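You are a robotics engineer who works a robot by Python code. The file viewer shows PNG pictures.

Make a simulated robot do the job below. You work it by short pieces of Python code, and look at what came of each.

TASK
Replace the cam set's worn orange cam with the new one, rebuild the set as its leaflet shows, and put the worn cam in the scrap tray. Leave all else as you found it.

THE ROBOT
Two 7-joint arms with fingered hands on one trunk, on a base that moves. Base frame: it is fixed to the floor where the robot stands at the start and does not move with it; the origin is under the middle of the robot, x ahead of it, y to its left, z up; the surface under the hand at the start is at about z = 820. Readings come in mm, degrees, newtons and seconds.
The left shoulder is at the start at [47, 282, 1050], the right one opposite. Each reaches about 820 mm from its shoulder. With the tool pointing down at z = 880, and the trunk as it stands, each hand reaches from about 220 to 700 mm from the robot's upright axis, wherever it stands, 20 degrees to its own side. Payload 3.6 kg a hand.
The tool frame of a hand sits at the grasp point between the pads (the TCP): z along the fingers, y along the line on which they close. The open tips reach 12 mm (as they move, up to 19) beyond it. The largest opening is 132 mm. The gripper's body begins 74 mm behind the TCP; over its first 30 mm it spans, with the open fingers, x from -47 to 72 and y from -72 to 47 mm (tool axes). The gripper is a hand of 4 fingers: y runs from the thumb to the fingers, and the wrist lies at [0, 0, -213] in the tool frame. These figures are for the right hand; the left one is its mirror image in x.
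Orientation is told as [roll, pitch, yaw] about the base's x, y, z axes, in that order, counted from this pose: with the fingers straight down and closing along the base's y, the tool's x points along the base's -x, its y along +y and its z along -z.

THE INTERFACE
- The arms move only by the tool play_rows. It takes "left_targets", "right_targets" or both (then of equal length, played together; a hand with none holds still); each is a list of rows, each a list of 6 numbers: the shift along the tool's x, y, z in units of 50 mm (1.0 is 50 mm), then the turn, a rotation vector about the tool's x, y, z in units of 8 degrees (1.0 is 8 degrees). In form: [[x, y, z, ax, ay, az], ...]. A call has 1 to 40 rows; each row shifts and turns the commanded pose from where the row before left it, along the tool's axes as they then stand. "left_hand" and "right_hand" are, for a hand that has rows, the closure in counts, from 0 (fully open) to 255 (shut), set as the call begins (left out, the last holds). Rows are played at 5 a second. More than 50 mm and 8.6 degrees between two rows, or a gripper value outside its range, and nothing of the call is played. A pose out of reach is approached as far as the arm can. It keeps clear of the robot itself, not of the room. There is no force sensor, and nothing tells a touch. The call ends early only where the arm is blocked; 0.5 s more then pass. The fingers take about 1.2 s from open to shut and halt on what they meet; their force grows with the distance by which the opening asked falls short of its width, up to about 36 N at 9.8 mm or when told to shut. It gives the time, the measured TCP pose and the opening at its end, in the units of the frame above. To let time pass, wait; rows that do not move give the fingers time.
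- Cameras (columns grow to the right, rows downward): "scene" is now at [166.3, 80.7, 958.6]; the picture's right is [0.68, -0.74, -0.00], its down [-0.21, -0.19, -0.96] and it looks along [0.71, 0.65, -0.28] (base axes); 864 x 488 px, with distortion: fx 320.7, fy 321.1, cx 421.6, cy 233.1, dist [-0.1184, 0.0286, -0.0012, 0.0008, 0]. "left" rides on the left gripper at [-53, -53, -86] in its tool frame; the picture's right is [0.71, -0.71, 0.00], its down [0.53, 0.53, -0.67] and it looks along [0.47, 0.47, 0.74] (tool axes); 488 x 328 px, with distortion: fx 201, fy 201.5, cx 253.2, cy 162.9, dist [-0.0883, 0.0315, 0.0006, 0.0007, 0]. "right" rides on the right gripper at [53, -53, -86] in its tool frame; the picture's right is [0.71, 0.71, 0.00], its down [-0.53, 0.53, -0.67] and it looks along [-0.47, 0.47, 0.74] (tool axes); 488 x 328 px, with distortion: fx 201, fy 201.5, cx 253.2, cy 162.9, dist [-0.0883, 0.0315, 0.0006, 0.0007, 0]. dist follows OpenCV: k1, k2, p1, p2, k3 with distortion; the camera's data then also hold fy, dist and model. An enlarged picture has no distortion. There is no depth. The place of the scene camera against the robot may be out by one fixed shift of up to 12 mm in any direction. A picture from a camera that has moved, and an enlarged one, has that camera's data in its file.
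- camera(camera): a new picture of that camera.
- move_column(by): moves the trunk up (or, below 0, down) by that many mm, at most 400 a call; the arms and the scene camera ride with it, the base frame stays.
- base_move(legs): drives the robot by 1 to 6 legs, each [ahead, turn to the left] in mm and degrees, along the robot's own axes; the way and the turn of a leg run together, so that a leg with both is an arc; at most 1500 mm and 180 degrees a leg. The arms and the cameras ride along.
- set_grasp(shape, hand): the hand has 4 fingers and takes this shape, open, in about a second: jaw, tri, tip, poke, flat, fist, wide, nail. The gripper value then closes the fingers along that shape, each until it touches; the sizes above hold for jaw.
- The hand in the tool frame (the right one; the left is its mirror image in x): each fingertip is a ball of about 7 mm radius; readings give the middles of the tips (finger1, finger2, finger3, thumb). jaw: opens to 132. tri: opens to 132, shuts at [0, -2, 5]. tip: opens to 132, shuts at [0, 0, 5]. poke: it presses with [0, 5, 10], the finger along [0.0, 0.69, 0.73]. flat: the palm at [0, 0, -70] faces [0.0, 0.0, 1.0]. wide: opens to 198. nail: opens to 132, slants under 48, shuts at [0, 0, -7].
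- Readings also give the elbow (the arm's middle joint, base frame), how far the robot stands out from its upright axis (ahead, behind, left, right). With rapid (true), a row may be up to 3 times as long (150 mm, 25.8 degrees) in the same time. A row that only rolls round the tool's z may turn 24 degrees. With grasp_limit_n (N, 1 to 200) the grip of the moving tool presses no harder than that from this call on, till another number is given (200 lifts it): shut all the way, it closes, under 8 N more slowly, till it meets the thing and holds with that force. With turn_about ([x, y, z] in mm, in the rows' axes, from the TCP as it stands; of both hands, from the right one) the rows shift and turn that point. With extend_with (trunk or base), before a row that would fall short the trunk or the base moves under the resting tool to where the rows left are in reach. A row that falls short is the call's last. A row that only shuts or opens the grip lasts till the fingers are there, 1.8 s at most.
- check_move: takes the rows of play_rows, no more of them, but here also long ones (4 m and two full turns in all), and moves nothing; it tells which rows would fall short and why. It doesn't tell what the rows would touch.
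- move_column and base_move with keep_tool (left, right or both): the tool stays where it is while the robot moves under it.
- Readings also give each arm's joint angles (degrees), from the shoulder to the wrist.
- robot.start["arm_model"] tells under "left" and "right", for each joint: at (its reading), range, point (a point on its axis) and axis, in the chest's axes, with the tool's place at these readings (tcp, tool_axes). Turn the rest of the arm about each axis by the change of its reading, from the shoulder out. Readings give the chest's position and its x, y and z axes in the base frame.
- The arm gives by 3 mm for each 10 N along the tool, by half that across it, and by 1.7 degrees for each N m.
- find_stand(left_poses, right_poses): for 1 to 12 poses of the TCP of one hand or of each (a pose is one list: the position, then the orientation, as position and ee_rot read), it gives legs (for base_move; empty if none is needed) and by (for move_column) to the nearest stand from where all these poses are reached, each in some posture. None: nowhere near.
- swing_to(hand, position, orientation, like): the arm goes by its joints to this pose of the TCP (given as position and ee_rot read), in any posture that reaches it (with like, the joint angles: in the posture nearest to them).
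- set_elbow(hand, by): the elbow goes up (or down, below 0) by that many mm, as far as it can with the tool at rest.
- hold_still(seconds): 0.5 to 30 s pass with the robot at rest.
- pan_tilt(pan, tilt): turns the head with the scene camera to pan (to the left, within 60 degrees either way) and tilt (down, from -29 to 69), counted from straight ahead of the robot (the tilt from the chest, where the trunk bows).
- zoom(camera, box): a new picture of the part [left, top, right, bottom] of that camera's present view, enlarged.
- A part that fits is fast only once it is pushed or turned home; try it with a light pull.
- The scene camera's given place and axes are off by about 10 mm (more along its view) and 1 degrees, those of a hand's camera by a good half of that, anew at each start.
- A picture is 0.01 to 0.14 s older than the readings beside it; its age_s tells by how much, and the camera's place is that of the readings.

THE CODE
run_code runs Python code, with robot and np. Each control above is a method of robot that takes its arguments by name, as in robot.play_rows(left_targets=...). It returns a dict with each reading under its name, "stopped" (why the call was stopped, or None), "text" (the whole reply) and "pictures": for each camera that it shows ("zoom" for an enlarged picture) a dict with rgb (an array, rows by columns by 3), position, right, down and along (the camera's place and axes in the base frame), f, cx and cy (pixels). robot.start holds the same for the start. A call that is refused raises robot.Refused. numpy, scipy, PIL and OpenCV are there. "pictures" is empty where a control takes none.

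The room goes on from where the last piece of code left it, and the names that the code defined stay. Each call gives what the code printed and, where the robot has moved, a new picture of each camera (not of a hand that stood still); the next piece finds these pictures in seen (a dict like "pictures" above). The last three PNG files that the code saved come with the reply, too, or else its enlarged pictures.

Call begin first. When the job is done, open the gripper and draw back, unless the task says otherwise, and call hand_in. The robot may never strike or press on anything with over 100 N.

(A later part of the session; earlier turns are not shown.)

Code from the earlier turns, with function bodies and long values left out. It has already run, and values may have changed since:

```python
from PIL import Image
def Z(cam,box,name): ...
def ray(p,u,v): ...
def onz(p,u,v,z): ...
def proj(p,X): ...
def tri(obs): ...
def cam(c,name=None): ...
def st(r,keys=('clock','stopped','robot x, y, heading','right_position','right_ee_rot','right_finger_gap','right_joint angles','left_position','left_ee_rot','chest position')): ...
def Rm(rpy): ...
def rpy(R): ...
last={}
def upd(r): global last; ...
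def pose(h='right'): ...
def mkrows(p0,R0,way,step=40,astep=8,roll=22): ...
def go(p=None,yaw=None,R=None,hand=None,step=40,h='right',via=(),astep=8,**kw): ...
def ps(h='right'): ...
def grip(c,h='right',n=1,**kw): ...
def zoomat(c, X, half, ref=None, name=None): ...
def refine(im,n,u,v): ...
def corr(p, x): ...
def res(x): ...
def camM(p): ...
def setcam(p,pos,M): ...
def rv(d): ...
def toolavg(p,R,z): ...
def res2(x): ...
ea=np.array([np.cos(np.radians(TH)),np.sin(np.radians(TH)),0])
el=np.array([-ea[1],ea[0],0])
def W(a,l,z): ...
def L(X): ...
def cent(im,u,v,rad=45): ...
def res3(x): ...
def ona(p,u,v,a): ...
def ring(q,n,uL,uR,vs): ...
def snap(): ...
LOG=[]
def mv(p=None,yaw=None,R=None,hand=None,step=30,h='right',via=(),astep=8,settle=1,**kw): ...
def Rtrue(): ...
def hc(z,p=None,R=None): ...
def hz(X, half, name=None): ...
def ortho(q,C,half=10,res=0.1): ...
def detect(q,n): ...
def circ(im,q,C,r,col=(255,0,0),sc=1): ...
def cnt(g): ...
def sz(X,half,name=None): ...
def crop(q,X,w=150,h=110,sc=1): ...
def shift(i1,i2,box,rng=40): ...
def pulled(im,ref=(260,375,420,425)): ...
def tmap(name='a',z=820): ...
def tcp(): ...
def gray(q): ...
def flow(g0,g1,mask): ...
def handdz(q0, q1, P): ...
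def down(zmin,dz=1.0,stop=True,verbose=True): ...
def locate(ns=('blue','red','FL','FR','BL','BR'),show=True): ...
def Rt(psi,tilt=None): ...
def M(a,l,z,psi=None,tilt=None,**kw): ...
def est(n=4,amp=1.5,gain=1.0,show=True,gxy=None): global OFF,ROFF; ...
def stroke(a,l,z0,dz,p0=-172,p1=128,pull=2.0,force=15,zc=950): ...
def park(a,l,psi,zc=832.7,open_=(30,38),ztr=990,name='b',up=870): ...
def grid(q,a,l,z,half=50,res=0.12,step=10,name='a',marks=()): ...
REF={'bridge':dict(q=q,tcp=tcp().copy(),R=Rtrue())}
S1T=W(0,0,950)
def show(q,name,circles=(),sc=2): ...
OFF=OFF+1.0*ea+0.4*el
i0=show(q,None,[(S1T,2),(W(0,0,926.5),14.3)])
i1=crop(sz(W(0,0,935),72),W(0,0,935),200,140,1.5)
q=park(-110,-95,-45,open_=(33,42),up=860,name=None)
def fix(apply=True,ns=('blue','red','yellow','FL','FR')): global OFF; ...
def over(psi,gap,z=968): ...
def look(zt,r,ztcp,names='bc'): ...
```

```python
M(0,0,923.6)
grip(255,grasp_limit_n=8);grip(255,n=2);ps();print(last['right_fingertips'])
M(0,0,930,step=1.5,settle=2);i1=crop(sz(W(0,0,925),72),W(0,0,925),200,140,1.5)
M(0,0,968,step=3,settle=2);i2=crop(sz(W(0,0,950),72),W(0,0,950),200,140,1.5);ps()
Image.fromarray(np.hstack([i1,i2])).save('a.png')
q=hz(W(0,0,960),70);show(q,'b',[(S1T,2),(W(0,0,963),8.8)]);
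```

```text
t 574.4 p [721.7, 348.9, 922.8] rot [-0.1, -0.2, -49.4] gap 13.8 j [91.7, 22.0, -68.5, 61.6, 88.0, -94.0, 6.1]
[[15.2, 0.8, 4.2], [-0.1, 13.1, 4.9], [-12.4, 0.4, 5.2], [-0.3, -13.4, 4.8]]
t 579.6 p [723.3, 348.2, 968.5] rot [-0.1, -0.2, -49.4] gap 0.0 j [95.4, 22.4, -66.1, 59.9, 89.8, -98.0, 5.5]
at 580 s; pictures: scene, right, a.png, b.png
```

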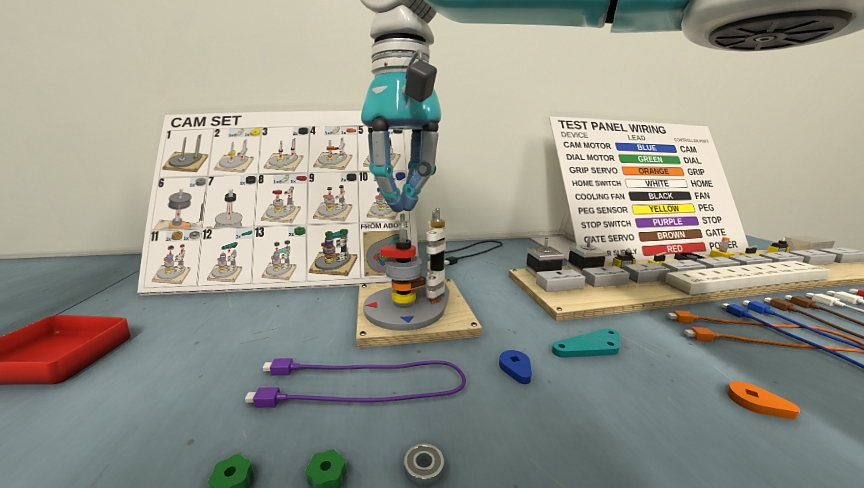

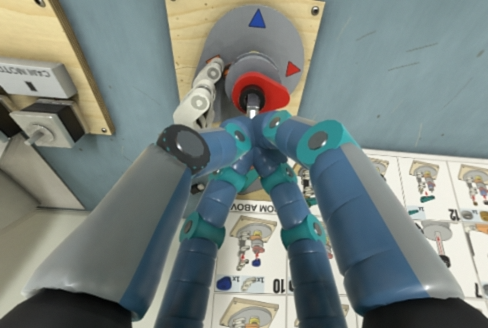

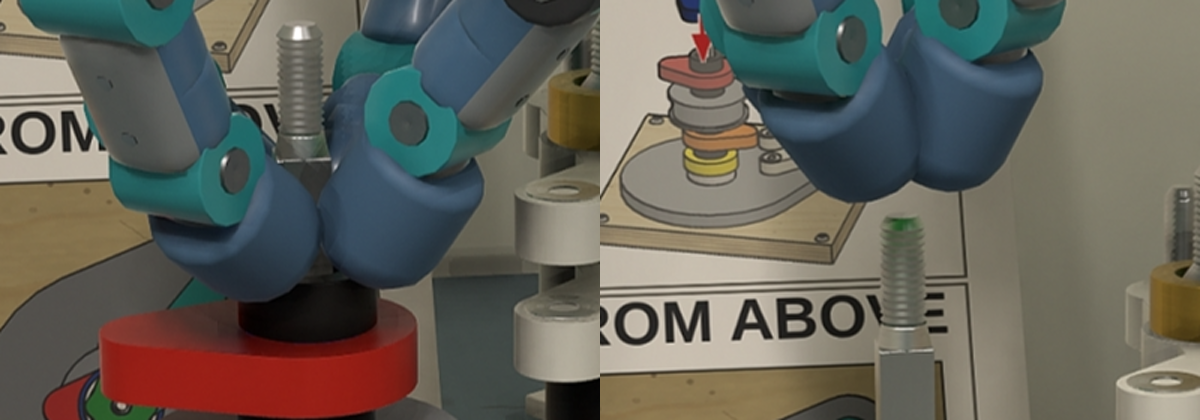

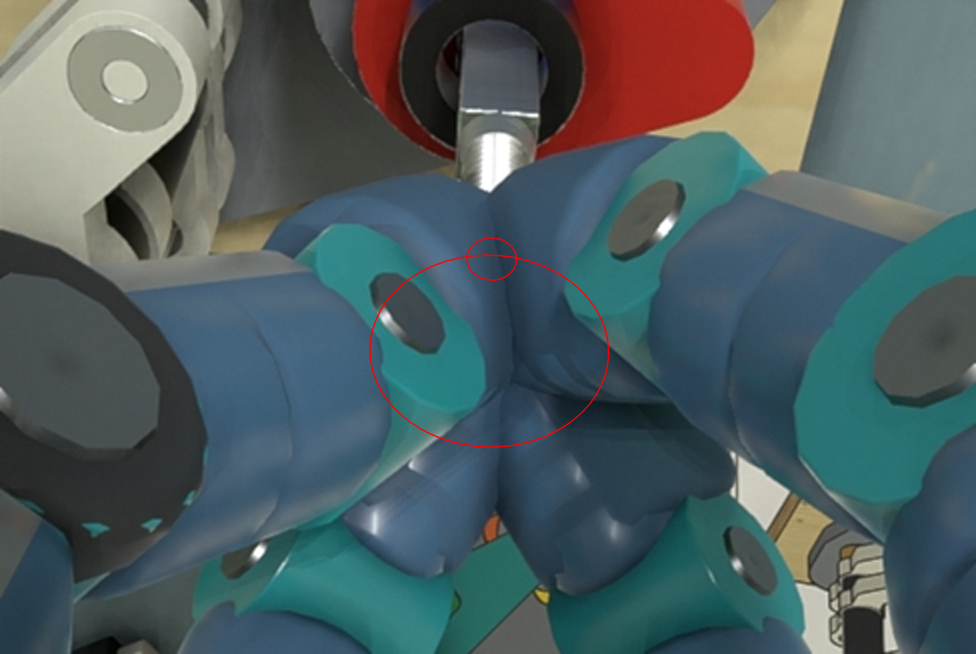

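```python
grip(cnt(30));est();M(0,0,968);fix();M(0,0,935,step=6)
M(0,0,927,hand=cnt(21),step=3,settle=3);ps();print(last['right_fingertips'])
zt=down(919.5,dz=1.0);print(zt);ps();print(last['right_fingertips'])
look(918.5,8.8,923.5);
```

```text
est [ 0.77 -0.36  0.27 -0.07  0.08  0.1 ]
[('blue', [0.48, 0.31]), ('red', [0.73, 0.46]), ('FL', [0.84, 0.65])]
t 586.3 p [722.1, 351.2, 929.3] rot [0.3, 0.3, -49.4] gap 21.5 j [92.2, 22.2, -68.2, 61.6, 88.6, -94.1, 6.2]
[[15.6, -0.6, 5.1], [-0.4, 16.0, 5.4], [-15.8, -0.3, 4.9], [0.4, -17.3, 5.7]]
[(np.float64(926.0), -2.05, 925.2), (np.float64(925.0), -1.05, 925.4), (np.float64(924.0), -1.09, 924.0), (np.float64(923.0), -1.0, 922.3), (np.float64(922.0), -0.54, 921.8), (np.float64(921.0), -0.17, 922.5)] total -5.89
921.109082211745
t 590.6 p [722.8, 351.2, 922.5] rot [0.4, 0.0, -49.4] gap 21.7 j [91.7, 22.1, -68.3, 61.7, 88.1, -93.6, 6.2]
[[17.6, 0.4, 4.6], [0.2, 17.0, 5.2], [-16.8, 0.2, 5.5], [0.4, -17.3, 5.7]]
at 591 s; pictures: scene, right, b.png, c.png
```

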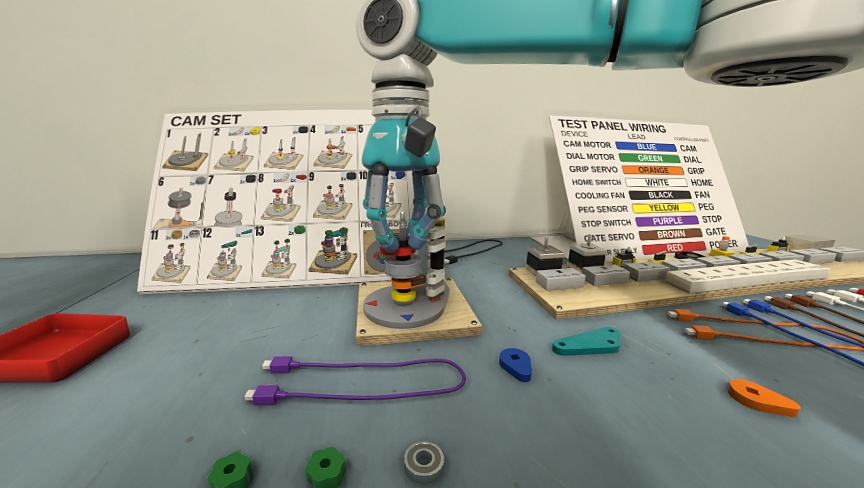

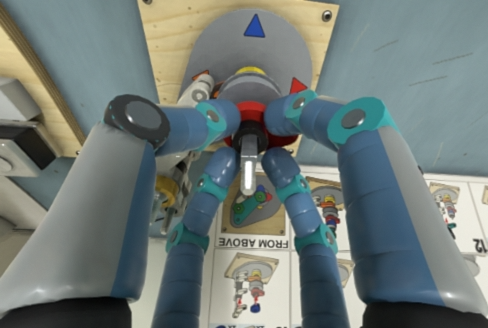

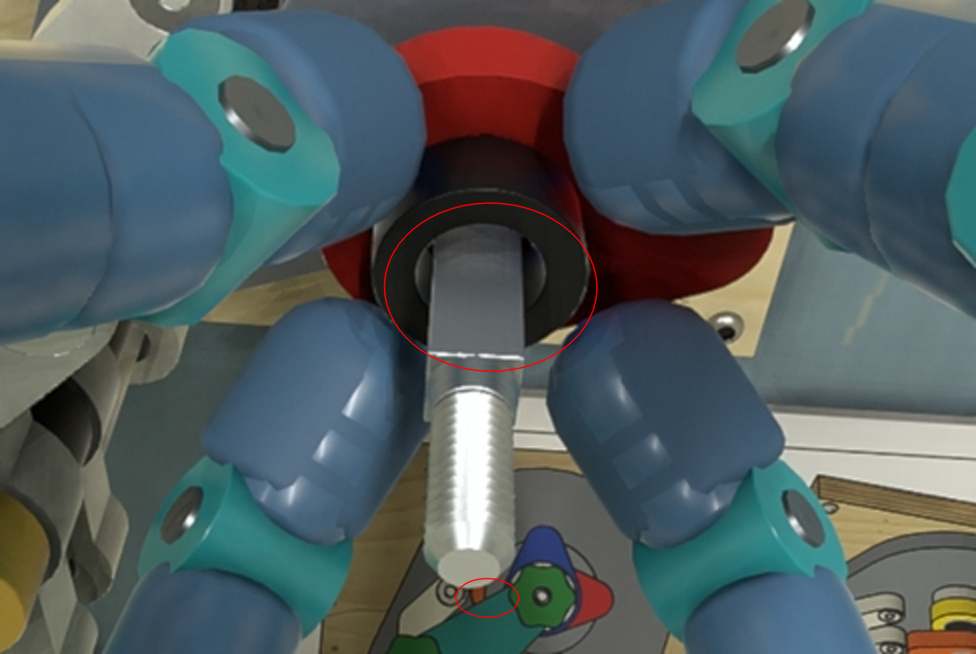

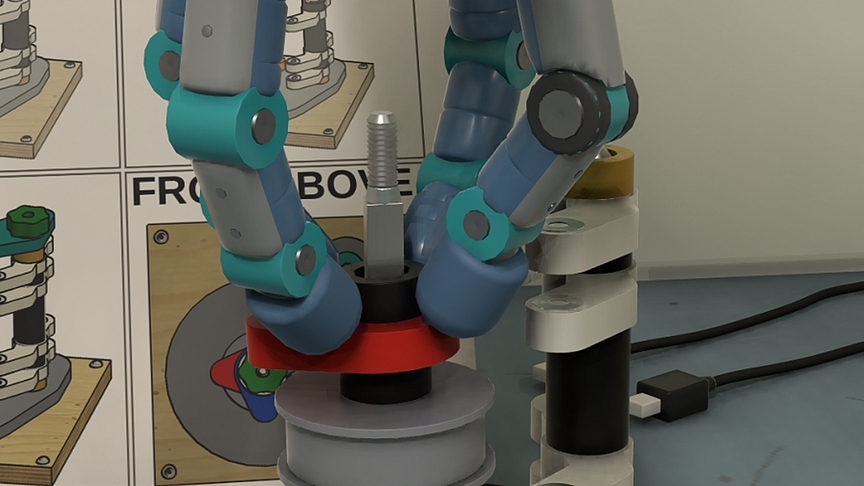

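```python
M(0,0,924);OFF=OFF+1.0*el+0.4*ea;M(0,0,924);est(gxy=0);M(0,0,922,step=1,settle=2)
grip(255,grasp_limit_n=8);grip(255,n=2);ps();print(last['right_fingertips'])
i0=crop(sz(W(0,0,920),72),W(0,0,920),200,140,1.5);j0=hz(W(0,0,920),70)['rgb']
M(0,0,927,step=1,settle=2);ps();print(last['right_fingertips'])
i1=crop(sz(W(0,0,920),72),W(0,0,920),200,140,1.5);j1=hz(W(0,0,925),70)['rgb']
Image.fromarray(np.hstack([i0,i1])).save('a.png');Image.fromarray(np.hstack([j0,j1])).save('b.png')
```

```text
est [-0.26 -0.36 -0.93  0.35 -0.1  -0.03]
t 597.7 p [721.8, 349.1, 923.6] rot [0.0, -0.6, -49.5] gap 15.0 j [91.8, 22.2, -68.5, 62.3, 87.7, -93.9, 6.7]
[[11.8, 0.3, 5.6], [0.0, 13.6, 4.8], [-14.8, 0.9, 6.0], [-0.4, -12.1, 5.5]]
t 599.6 p [721.3, 349.4, 926.3] rot [0.1, -0.5, -49.4] gap 14.1 j [92.1, 22.3, -68.2, 62.1, 87.9, -94.4, 6.6]
[[14.1, -0.1, 4.5], [-0.4, 14.1, 5.1], [-12.7, -0.5, 4.6], [-0.4, -12.1, 5.5]]
at 600 s; pictures: scene, right, a.png, b.png
```

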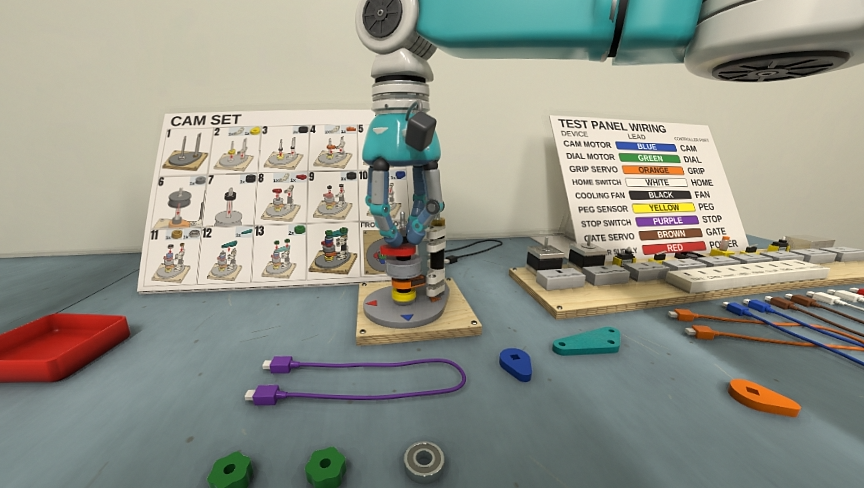

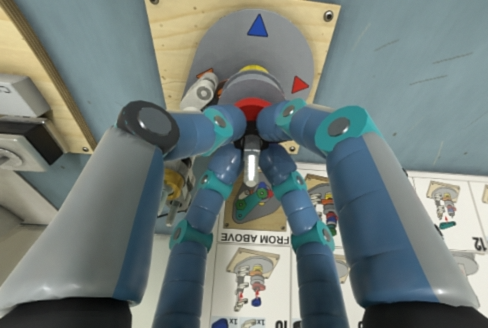

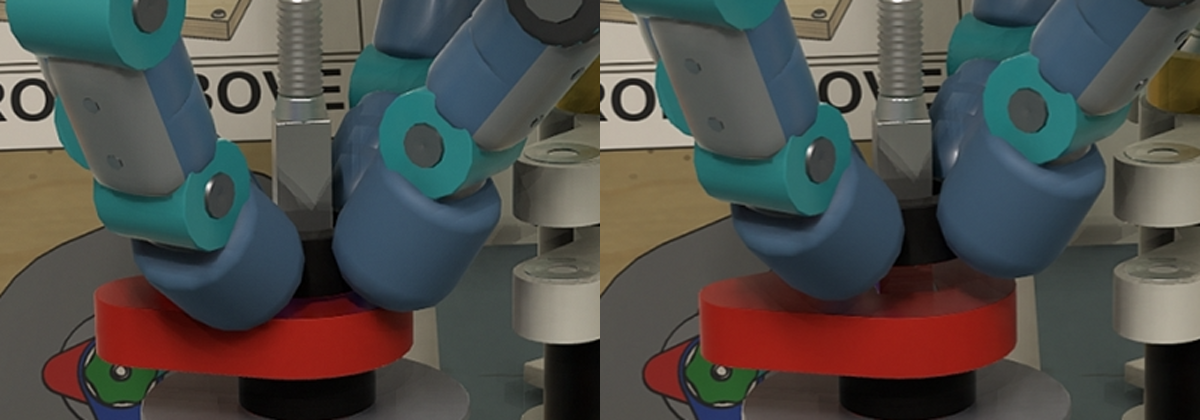

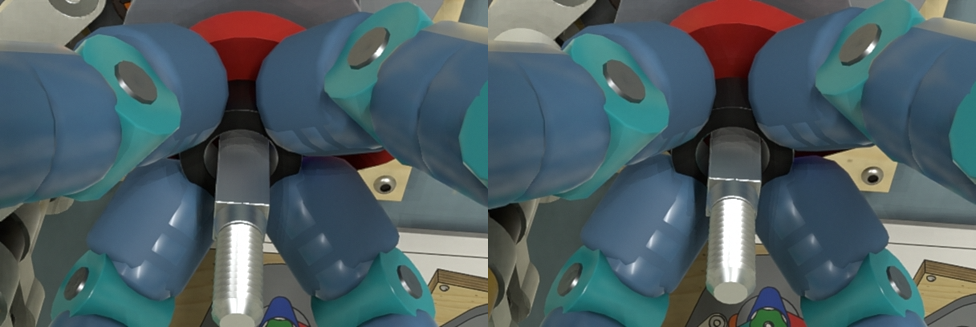

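```python
M(0,0,950,step=2,settle=2);ps();j0=hz(W(0,0,945),60)['rgb']
upd(robot.hold_still(seconds=8));ps();j1=hz(W(0,0,945),60)['rgb']
Image.fromarray(np.hstack([j0,j1])).save('b.png');sz(W(0,0,940),72,'a');
```

```text
t 602.5 p [722.2, 348.5, 950.9] rot [0.1, -0.5, -49.4] gap 14.3 j [93.8, 22.6, -67.6, 61.6, 89.1, -95.8, 6.3]
t 610.5 p [722.1, 348.4, 950.7] rot [0.1, -0.5, -49.4] gap 13.8 j [93.8, 22.6, -67.6, 61.6, 89.1, -95.8, 6.3]
at 611 s; pictures: scene, right, b.png, a.png
```

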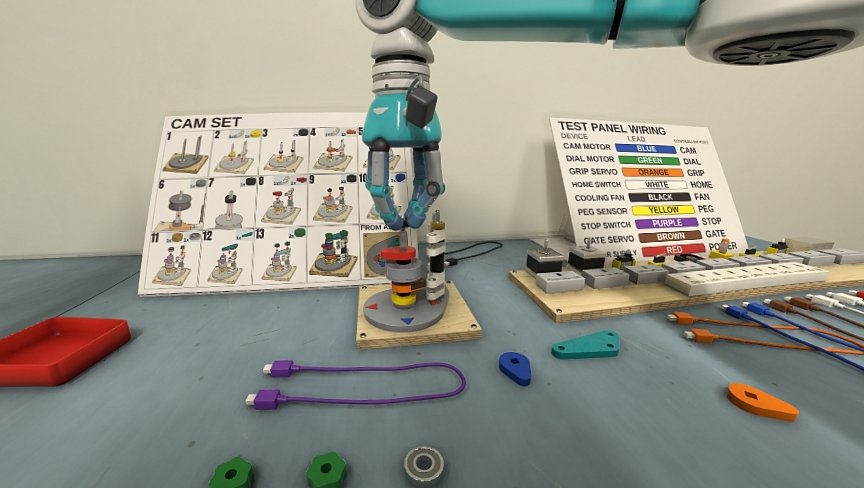

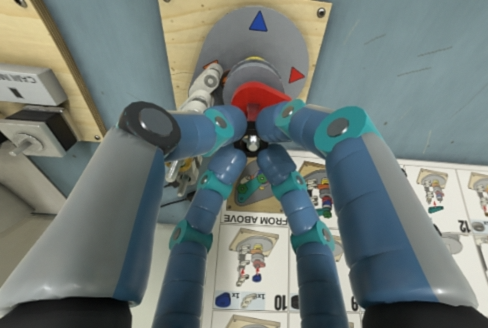

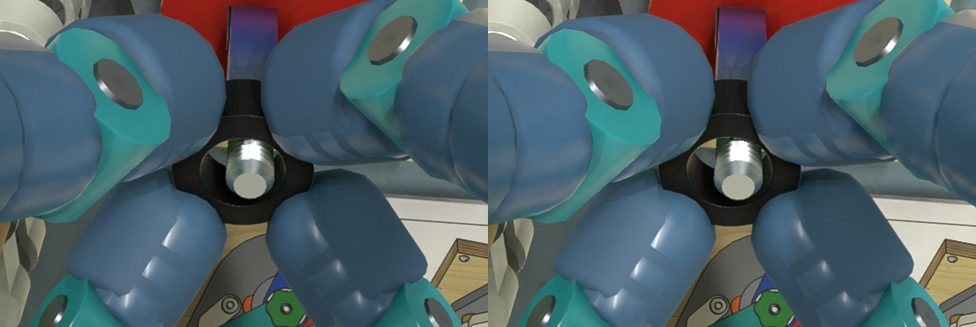

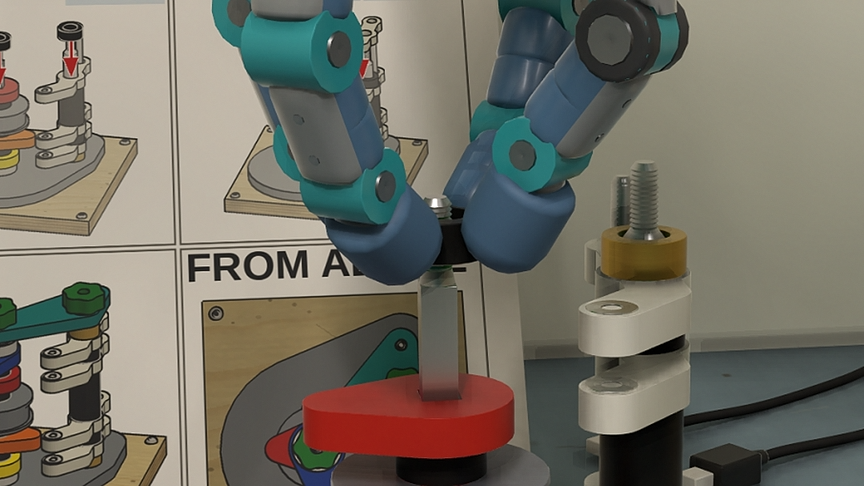

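```python
M(0,0,970,step=4);M(0,0,990)
q=park(-200,-45,-45,open_=(23,32),up=860,name=None);grid(q,-200,-45,828,half=20,res=0.08,step=5,name='a')
over(-33,40)
M(0,0.8,935,step=6);M(0,0.8,914.5,step=3,settle=2);ps()
look(910.5,14.3,914.5);
```

```text
est [-0.14 -0.76 -0.18 -0.07 -0.08  0.3 ]
est [-0.13  0.86 -0.14 -0.26 -0.1  -0.17]
[('blue', [0.26, -0.58]), ('red', [0.42, -0.37]), ('FL', [0.6, -0.33])]
t 634.0 p [722.0, 348.6, 917.1] rot [-0.1, -0.2, -42.5] gap 39.7 j [90.3, 21.5, -66.9, 62.0, 85.9, -94.5, -0.5]
at 634 s; pictures: scene, right, a.png, b.png, c.png
```

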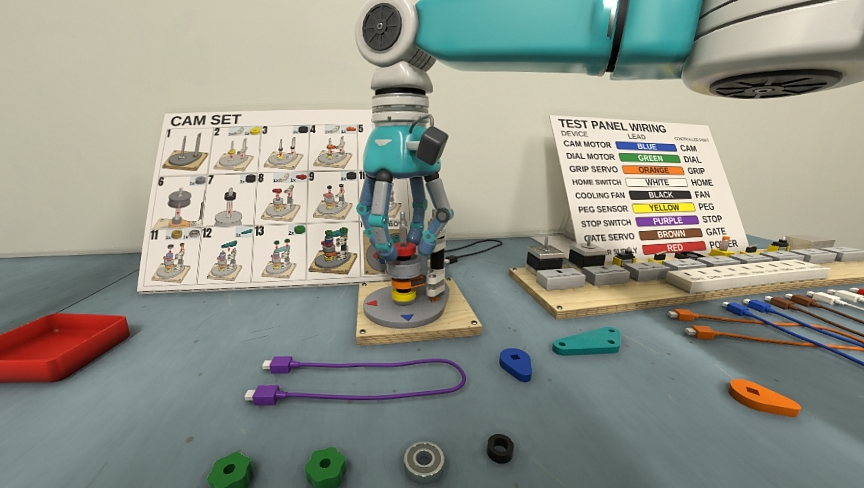

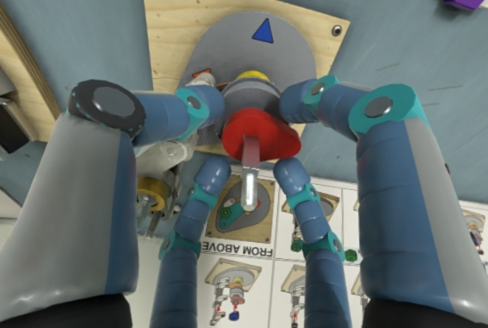

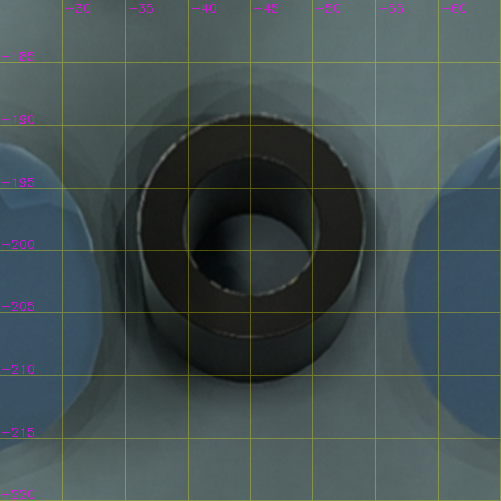

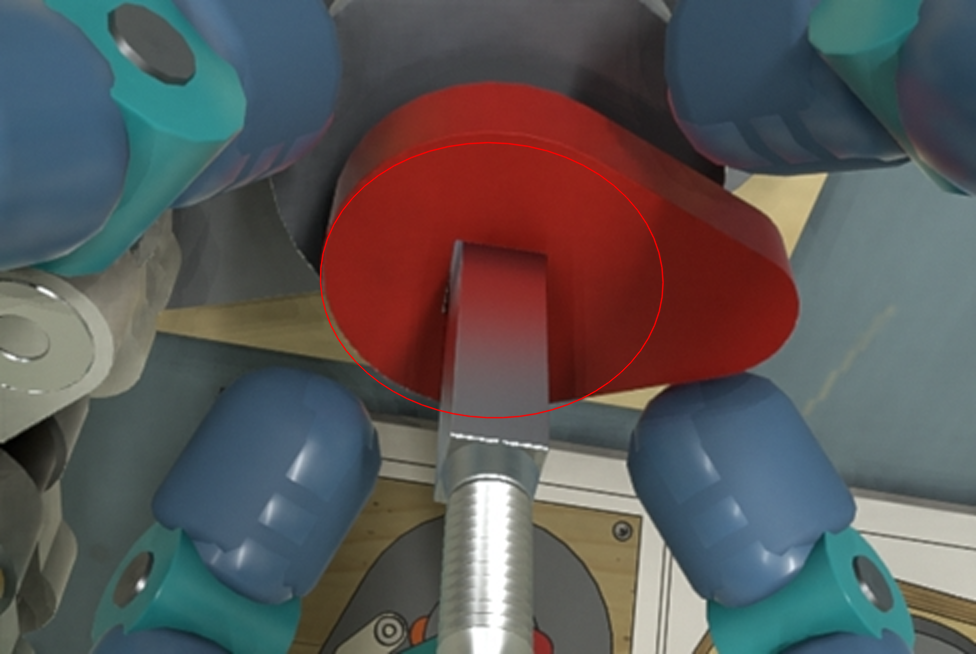

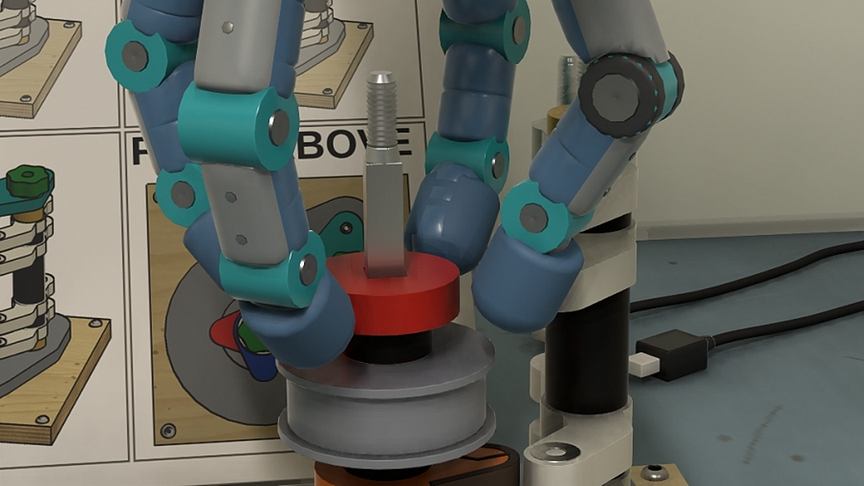

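```python
est(gxy=0.3)
M(0.6,1.2,913.3,step=2,settle=2)
grip(255,grasp_limit_n=10);grip(255,n=2);ps();print(last['right_fingertips'])
M(0.6,1.2,920,step=1.5,settle=2);ps();i1=crop(sz(W(0,0,920),72),W(0,0,920),200,140,1.5);j1=hz(W(0,0,918),80)['rgb']
Image.fromarray(i1).save('a.png');Image.fromarray(j1).save('b.png')
```

```text
est [ 0.15 -0.83  0.27 -0.24 -0.12 -0.1 ]
t 639.1 p [723.7, 349.2, 913.5] rot [0.1, 0.4, -42.7] gap 26.3 j [90.0, 21.4, -66.7, 61.1, 86.1, -94.2, -1.2]
[[19.8, 0.9, 5.5], [0.4, 19.4, 4.7], [-18.5, -0.1, 5.7], [0.5, -20.0, 5.1]]
t 641.0 p [722.6, 349.6, 919.1] rot [0.1, 0.4, -42.7] gap 25.7 j [90.5, 21.5, -66.3, 61.1, 86.4, -94.9, -1.2]
at 641 s; pictures: scene, right, a.png, b.png
```

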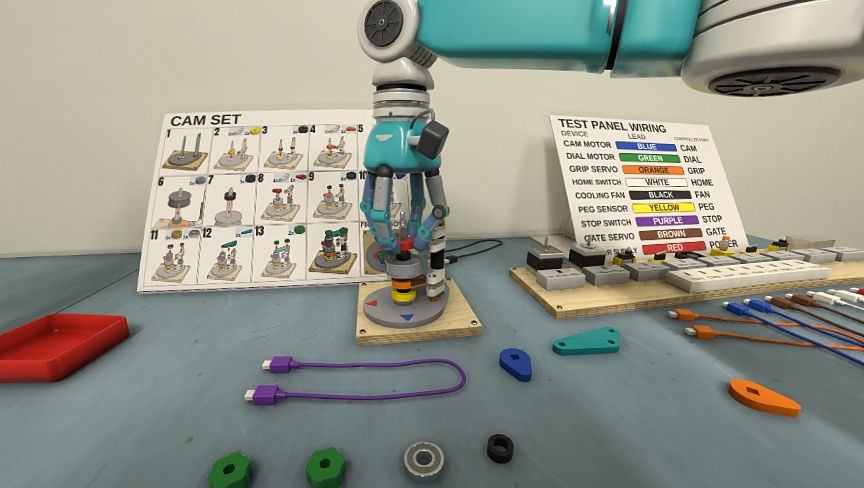

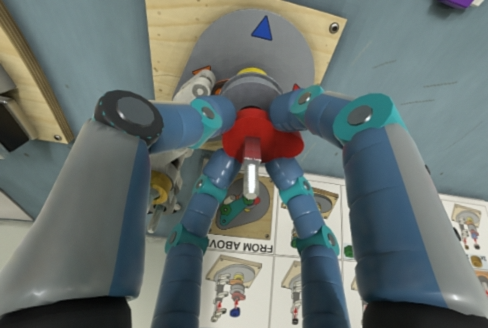

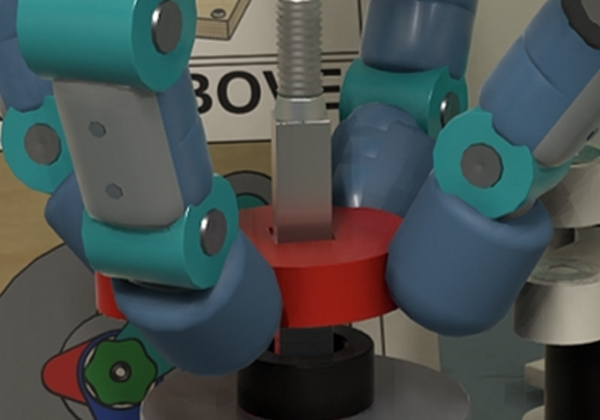

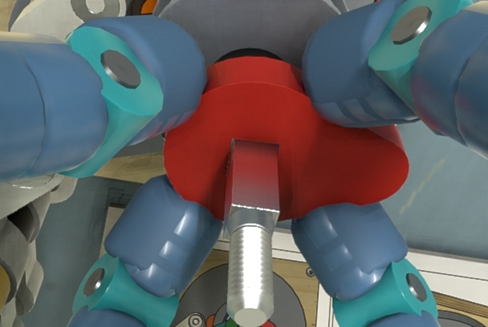

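```python
M(0.6,1.2,962,step=2.5,settle=2);M(0.6,1.2,975);ps()
q=hz(W(0,3,972),80);grid(q,0,5,972,half=25,res=0.08,step=5,name='a',marks=[(0,0,14.3)])
M(0,0,990)
q=park(-190,-120,-33,open_=(33,42),up=860,name=None);grid(q,-190,-115,828,half=30,res=0.1,step=5,name='b')
over(-35,26)
M(0,0,935,step=6);M(0,0,912,step=3,settle=2);est(gxy=0);M(0,0,911);ps()
q=hz(W(0,0,907),80);show(q,'c',[(S1T,2),(W(0,0,902.5),8.8)]);
```

```text
t 646.2 p [722.8, 348.8, 975.9] rot [0.1, 0.5, -42.5] gap 26.8 j [95.3, 22.1, -63.3, 59.4, 88.6, -100.0, -1.8]
est [ 0.3  -0.93 -0.63  0.48  0.23 -0.1 ]
est [ 0.1   0.33  1.48  0.01 -0.42  0.1 ]
[('blue', [0.24, -0.94]), ('red', [0.43, -0.56]), ('FL', [0.39, -0.52])]
est [ 0.34 -1.32 -0.45  0.09  0.2   0.02]
t 674.2 p [723.0, 348.9, 911.0] rot [0.0, 0.2, -44.4] gap 23.8 j [90.3, 21.6, -67.9, 61.5, 86.8, -93.6, 0.8]
at 674 s; pictures: scene, right, a.png, b.png, c.png
```

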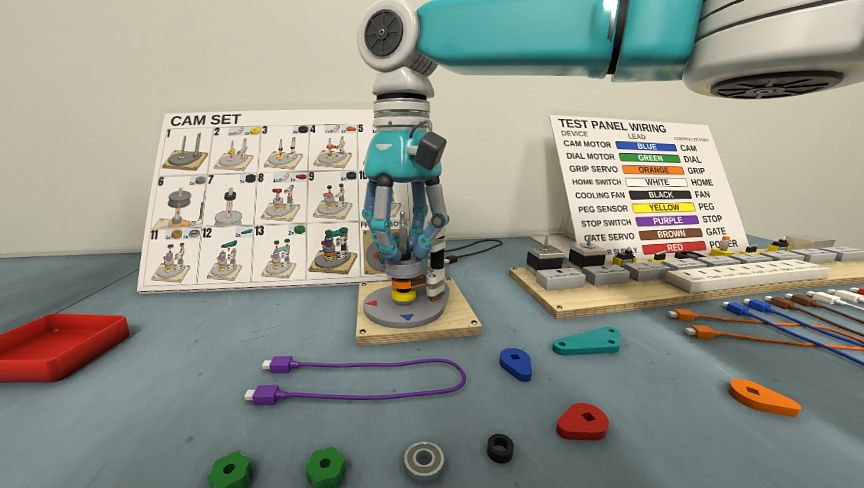

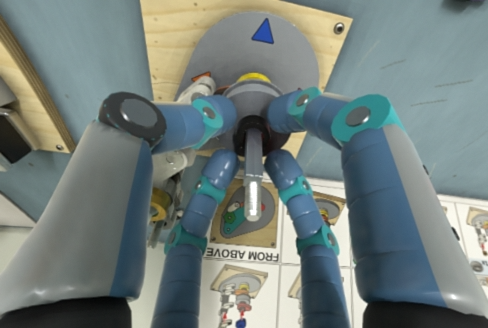

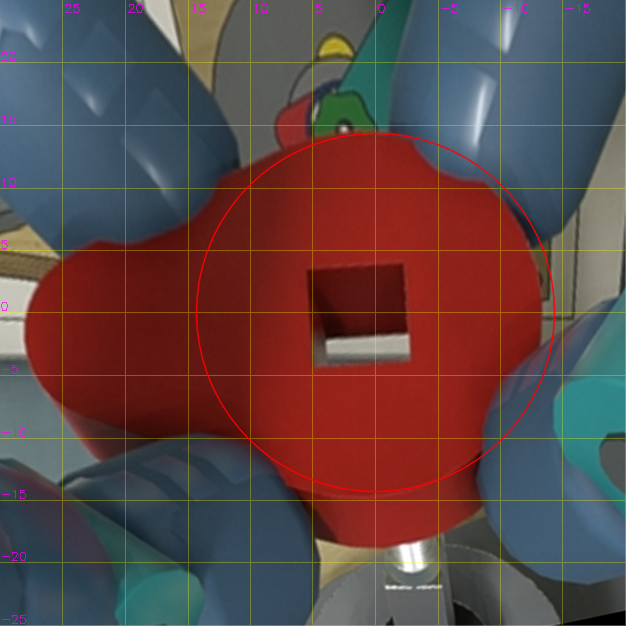

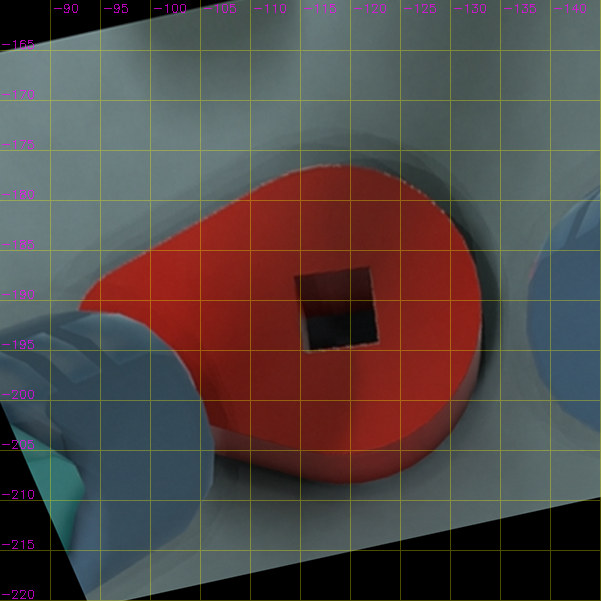

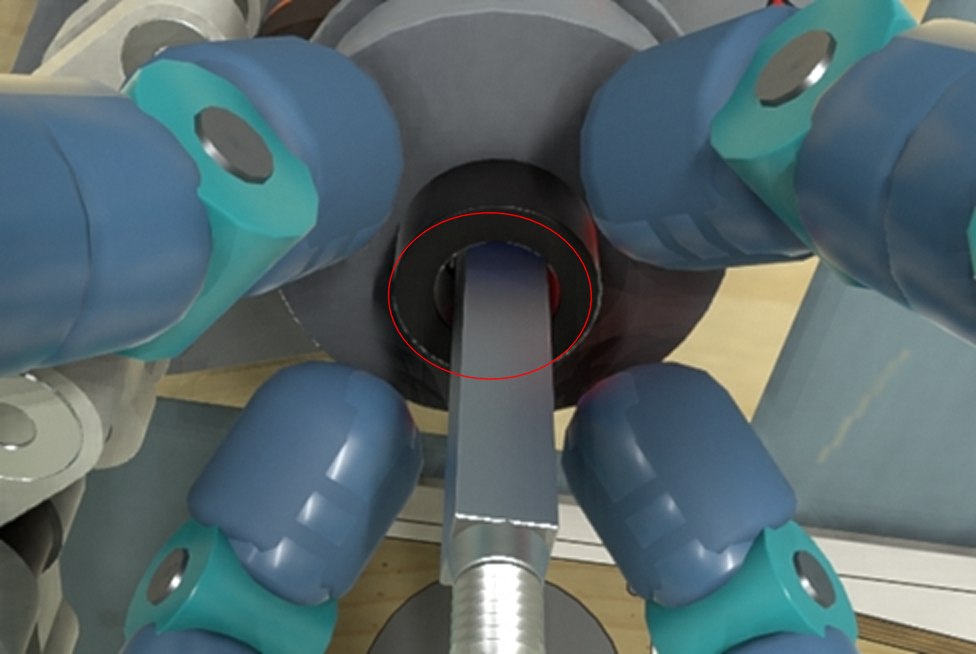

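```python
OFF=OFF-0.7*el+0.2*ea;M(0,0,911)
zt=down(903.5);print(zt)
grip(255,grasp_limit_n=8);grip(255,n=2);ps();print(last['right_fingertips'])
i0=crop(sz(W(0,0,905),72),W(0,0,905),200,140,1.5);j0=hz(W(0,0,904),70)['rgb']
M(0,0,912,step=1,settle=2);ps();print(last['right_fingertips'])
i1=crop(sz(W(0,0,905),72),W(0,0,905),200,140,1.5);j1=hz(W(0,0,909),70)['rgb']
Image.fromarray(np.hstack([i0,i1])).save('a.png');Image.fromarray(np.hstack([j0,j1])).save('b.png')
```

```text
[(np.float64(910.0), -0.95, 910.4), (np.float64(909.0), -1.06, 908.6), (np.float64(908.0), -1.05, 907.9), (np.float64(907.0), -0.18, 907.8)] total -3.23
907.7710695915337
t 679.3 p [721.5, 348.7, 906.9] rot [0.0, 0.2, -44.4] gap 14.6 j [89.9, 21.6, -68.0, 61.6, 86.6, -93.4, 0.8]
[[12.7, -0.2, 5.1], [-0.7, 13.5, 5.2], [-13.3, 0.3, 5.2], [0.8, -12.9, 5.4]]
t 682.7 p [722.9, 348.0, 912.0] rot [0.0, 0.2, -44.4] gap 14.6 j [90.4, 21.6, -67.7, 61.3, 86.7, -93.8, 0.8]
[[12.7, -0.2, 5.1], [-0.7, 13.5, 5.2], [-13.3, 0.3, 5.2], [0.8, -12.9, 5.4]]
at 683 s; pictures: scene, right, a.png, b.png
```

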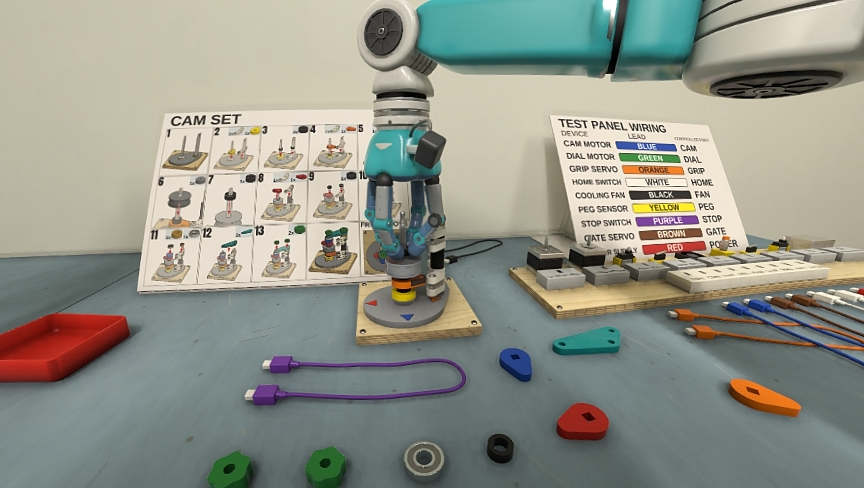

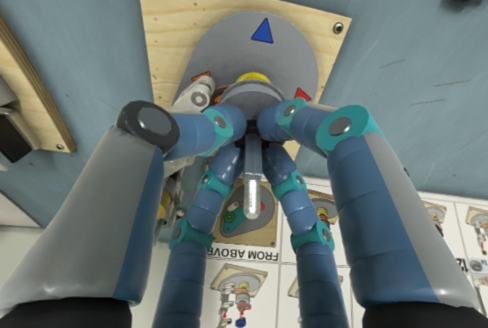

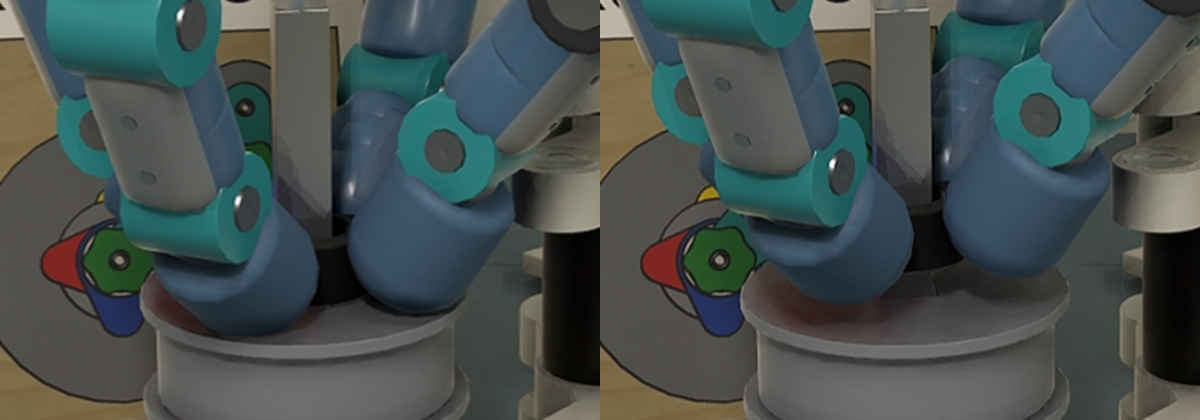

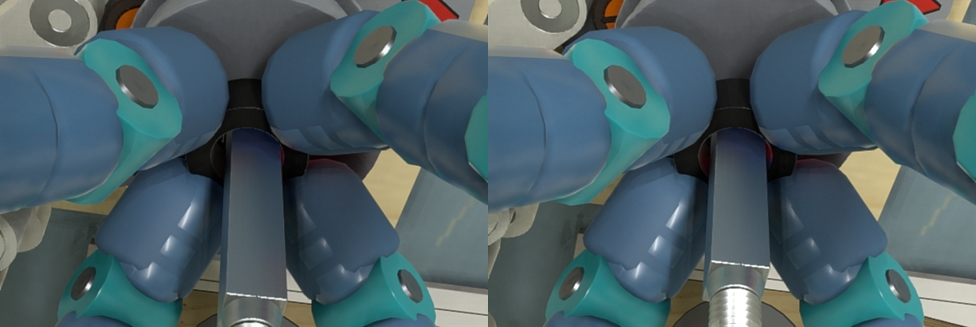

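```python
M(0,0,950,step=2,settle=2);ps()
assert last['right_finger_gap']>12
M(0,0,970,step=4);M(0,0,990)
q=park(-195,190,-35,open_=(23,32),up=860,name=None);grid(q,-195,190,828,half=20,res=0.08,step=5,name='a')
over(-30,48)
M(0,0,935,step=6);M(0,0,915,step=3,settle=2);est(gxy=0);ps()
q=hz(W(15,-25,920),150,'b');sz(W(0,-10,915),72,'c');
```

```text
t 687.4 p [723.3, 348.6, 948.6] rot [0.0, 0.2, -44.4] gap 14.6 j [93.5, 22.0, -65.7, 60.5, 88.3, -97.3, 0.6]
est [ 5.54 -5.35 -0.09 -0.27  0.26  0.12]
est [ -0.6   -0.88 -17.24   0.08  -0.06  -0.3 ]
[('blue', [0.03, 0.24]), ('red', [0.2, 0.44]), ('FL', [0.35, 0.55])]
est [-0.67  0.49 -0.32 -0.1   0.08  0.25]
t 717.4 p [722.0, 350.2, 917.2] rot [-0.1, 0.0, -39.2] gap 48.4 j [91.1, 22.0, -68.5, 62.1, 87.6, -93.6, -3.8]
at 717 s; pictures: scene, right, a.png, b.png, c.png
```

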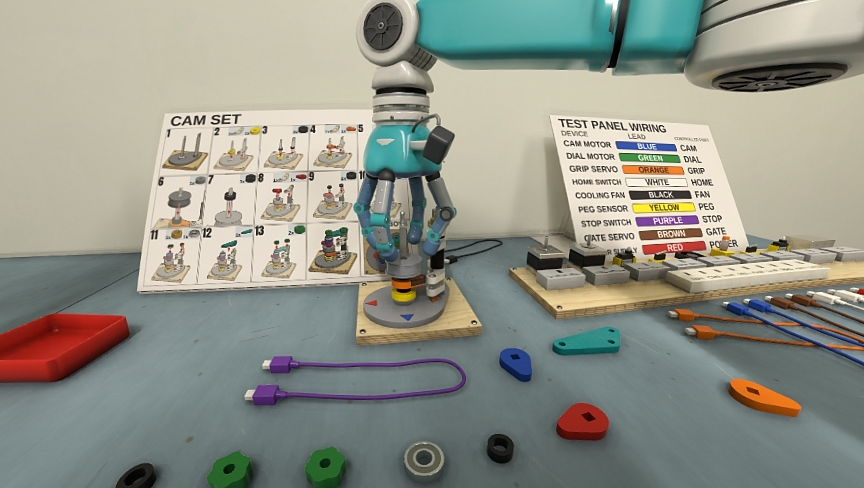

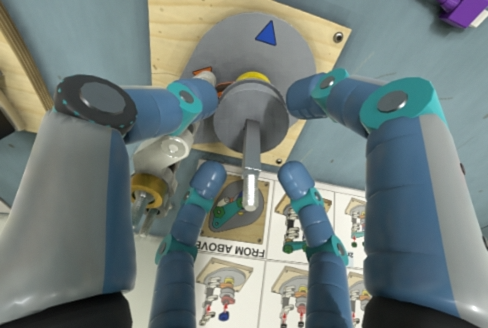

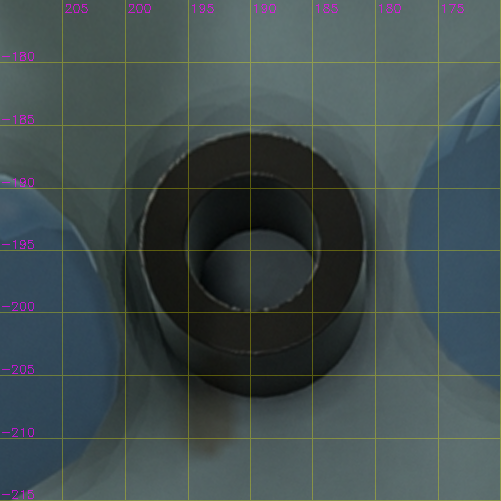

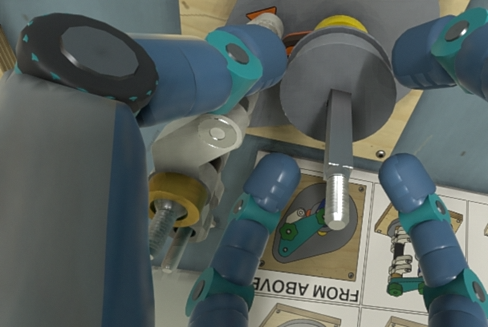

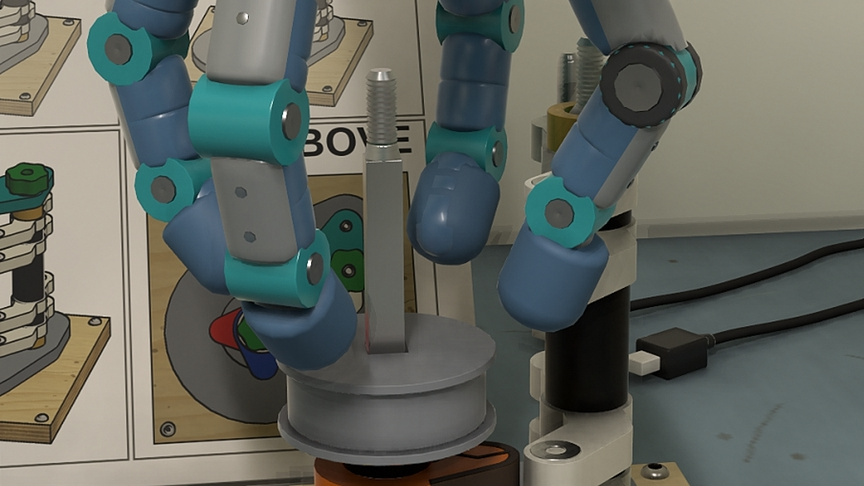

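```python
for p,R,e in LOG[-26:]: print(L(p),e[:3])
_mv=mv
def mv(p=None,guard=3.8,**kw):
    global OFF
    e=_mv(p,**kw)
    if kw.get('h','right')=='right' and np.abs(e[:3]-OFF).max()>guard:
        print('DEVIATION',e[:3]-OFF,last['text'].split('\n')[0:1],[l for l in last['text'].split('\n') if 'short' in l or 'reach' in l or 'limit' in l])
        raise RuntimeError('deviation')
    return e
```

```text
[ -0.83   1.93 980.92] [ -0.3   -3.04 -11.32]
[  -0.83    1.93 1000.92] [  1.5   -2.64 -12.22]
[-195.83  191.93 1000.92] [  3.65  -7.94 -10.82]
[-195.83  191.93  868.62] [  6.25  -7.44 -10.72]
[-195.83  191.93  870.12] [  4.55  -7.64 -10.22]
[-195.83  191.93  868.62] [  5.75  -7.24 -11.42]
[-195.83  191.93  870.12] [  6.15  -7.24 -11.02]
[-195.83  191.93  868.62] [  6.35  -7.04 -10.82]
[-202.17  196.3   846.72] [  4.99  -8.29 -12.32]
[-202.17  196.3   844.02] [  5.89  -8.19 -10.42]
[-202.17  196.3   871.02] [  5.89  -8.29 -10.52]
[-202.17  196.3  1001.02] [  5.69  -8.99 -27.52]
[  -7.17    6.3  1001.02] [  5.24  -7.19 -28.22]
[ -7.17   6.3  979.02] [  6.84  -8.09 -26.62]
[ -7.17   6.3  980.52] [  5.44  -9.19 -27.62]
[ -7.17   6.3  979.02] [  4.84  -9.19 -28.82]
[ -7.17   6.3  980.52] [  5.14  -8.29 -28.92]
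[ -7.17   6.3  979.02] [  4.54  -7.49 -28.32]
[ -6.72   7.27 996.26] [  5.04  -8.97 -27.46]
[ -6.56   7.65 996.26] [  6.32  -8.31 -27.96]
[ -6.56   7.65 963.26] [  4.52  -8.71 -27.46]
[ -6.56   7.65 943.26] [  4.22  -8.11 -28.66]
[ -6.56   7.65 944.76] [  3.72  -7.71 -29.86]
[ -6.56   7.65 943.26] [  5.52  -9.11 -28.66]
[ -6.56   7.65 944.76] [  4.12  -8.61 -28.76]
[ -6.56   7.65 943.26] [  5.02  -7.91 -26.06]
at 717 s; pictures: none, as the robot has not moved
```

```python
M(0,0,903,step=2,settle=2);print(down(894,dz=1.5));ps()
sz(W(0,-10,905),72,'c');q=hz(W(0,0,900),110);show(q,'a',[(W(0,0,894.5),21.5)])
grip(255,grasp_limit_n=12);grip(255,n=2);ps();print(last['right_fingertips'])
M(0,0,901,step=1.5,settle=2);ps();sz(W(0,-10,905),72,'b');
```

```text
[(np.float64(901.5), -2.0, 901.3), (np.float64(900.0), -1.01, 900.8), (np.float64(898.5), -2.19, 897.9), (np.float64(897.0), -1.3, 897.8), (np.float64(895.5), -1.2, 895.8), (np.float64(894.0), -2.04, 895.1)] total -9.74
893.2606388711187
t 723.3 p [722.6, 350.3, 895.1] rot [-0.2, 0.0, -39.2] gap 48.4 j [89.2, 21.1, -69.2, 61.5, 86.2, -91.8, -4.2]
t 725.3 p [722.2, 350.2, 895.1] rot [-0.2, 0.0, -39.2] gap 37.3 j [89.2, 21.2, -69.2, 61.7, 86.2, -91.8, -4.1]
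[[24.2, 0.5, 3.6], [-0.2, 22.9, 5.2], [-23.3, 0.1, 3.8], [-0.3, -24.2, 5.7]]
t 726.9 p [720.7, 350.3, 901.5] rot [-0.1, 0.0, -39.2] gap 37.4 j [89.8, 21.5, -68.8, 61.9, 86.5, -92.5, -4.0]
at 727 s; pictures: scene, right, c.png, a.png, b.png
```

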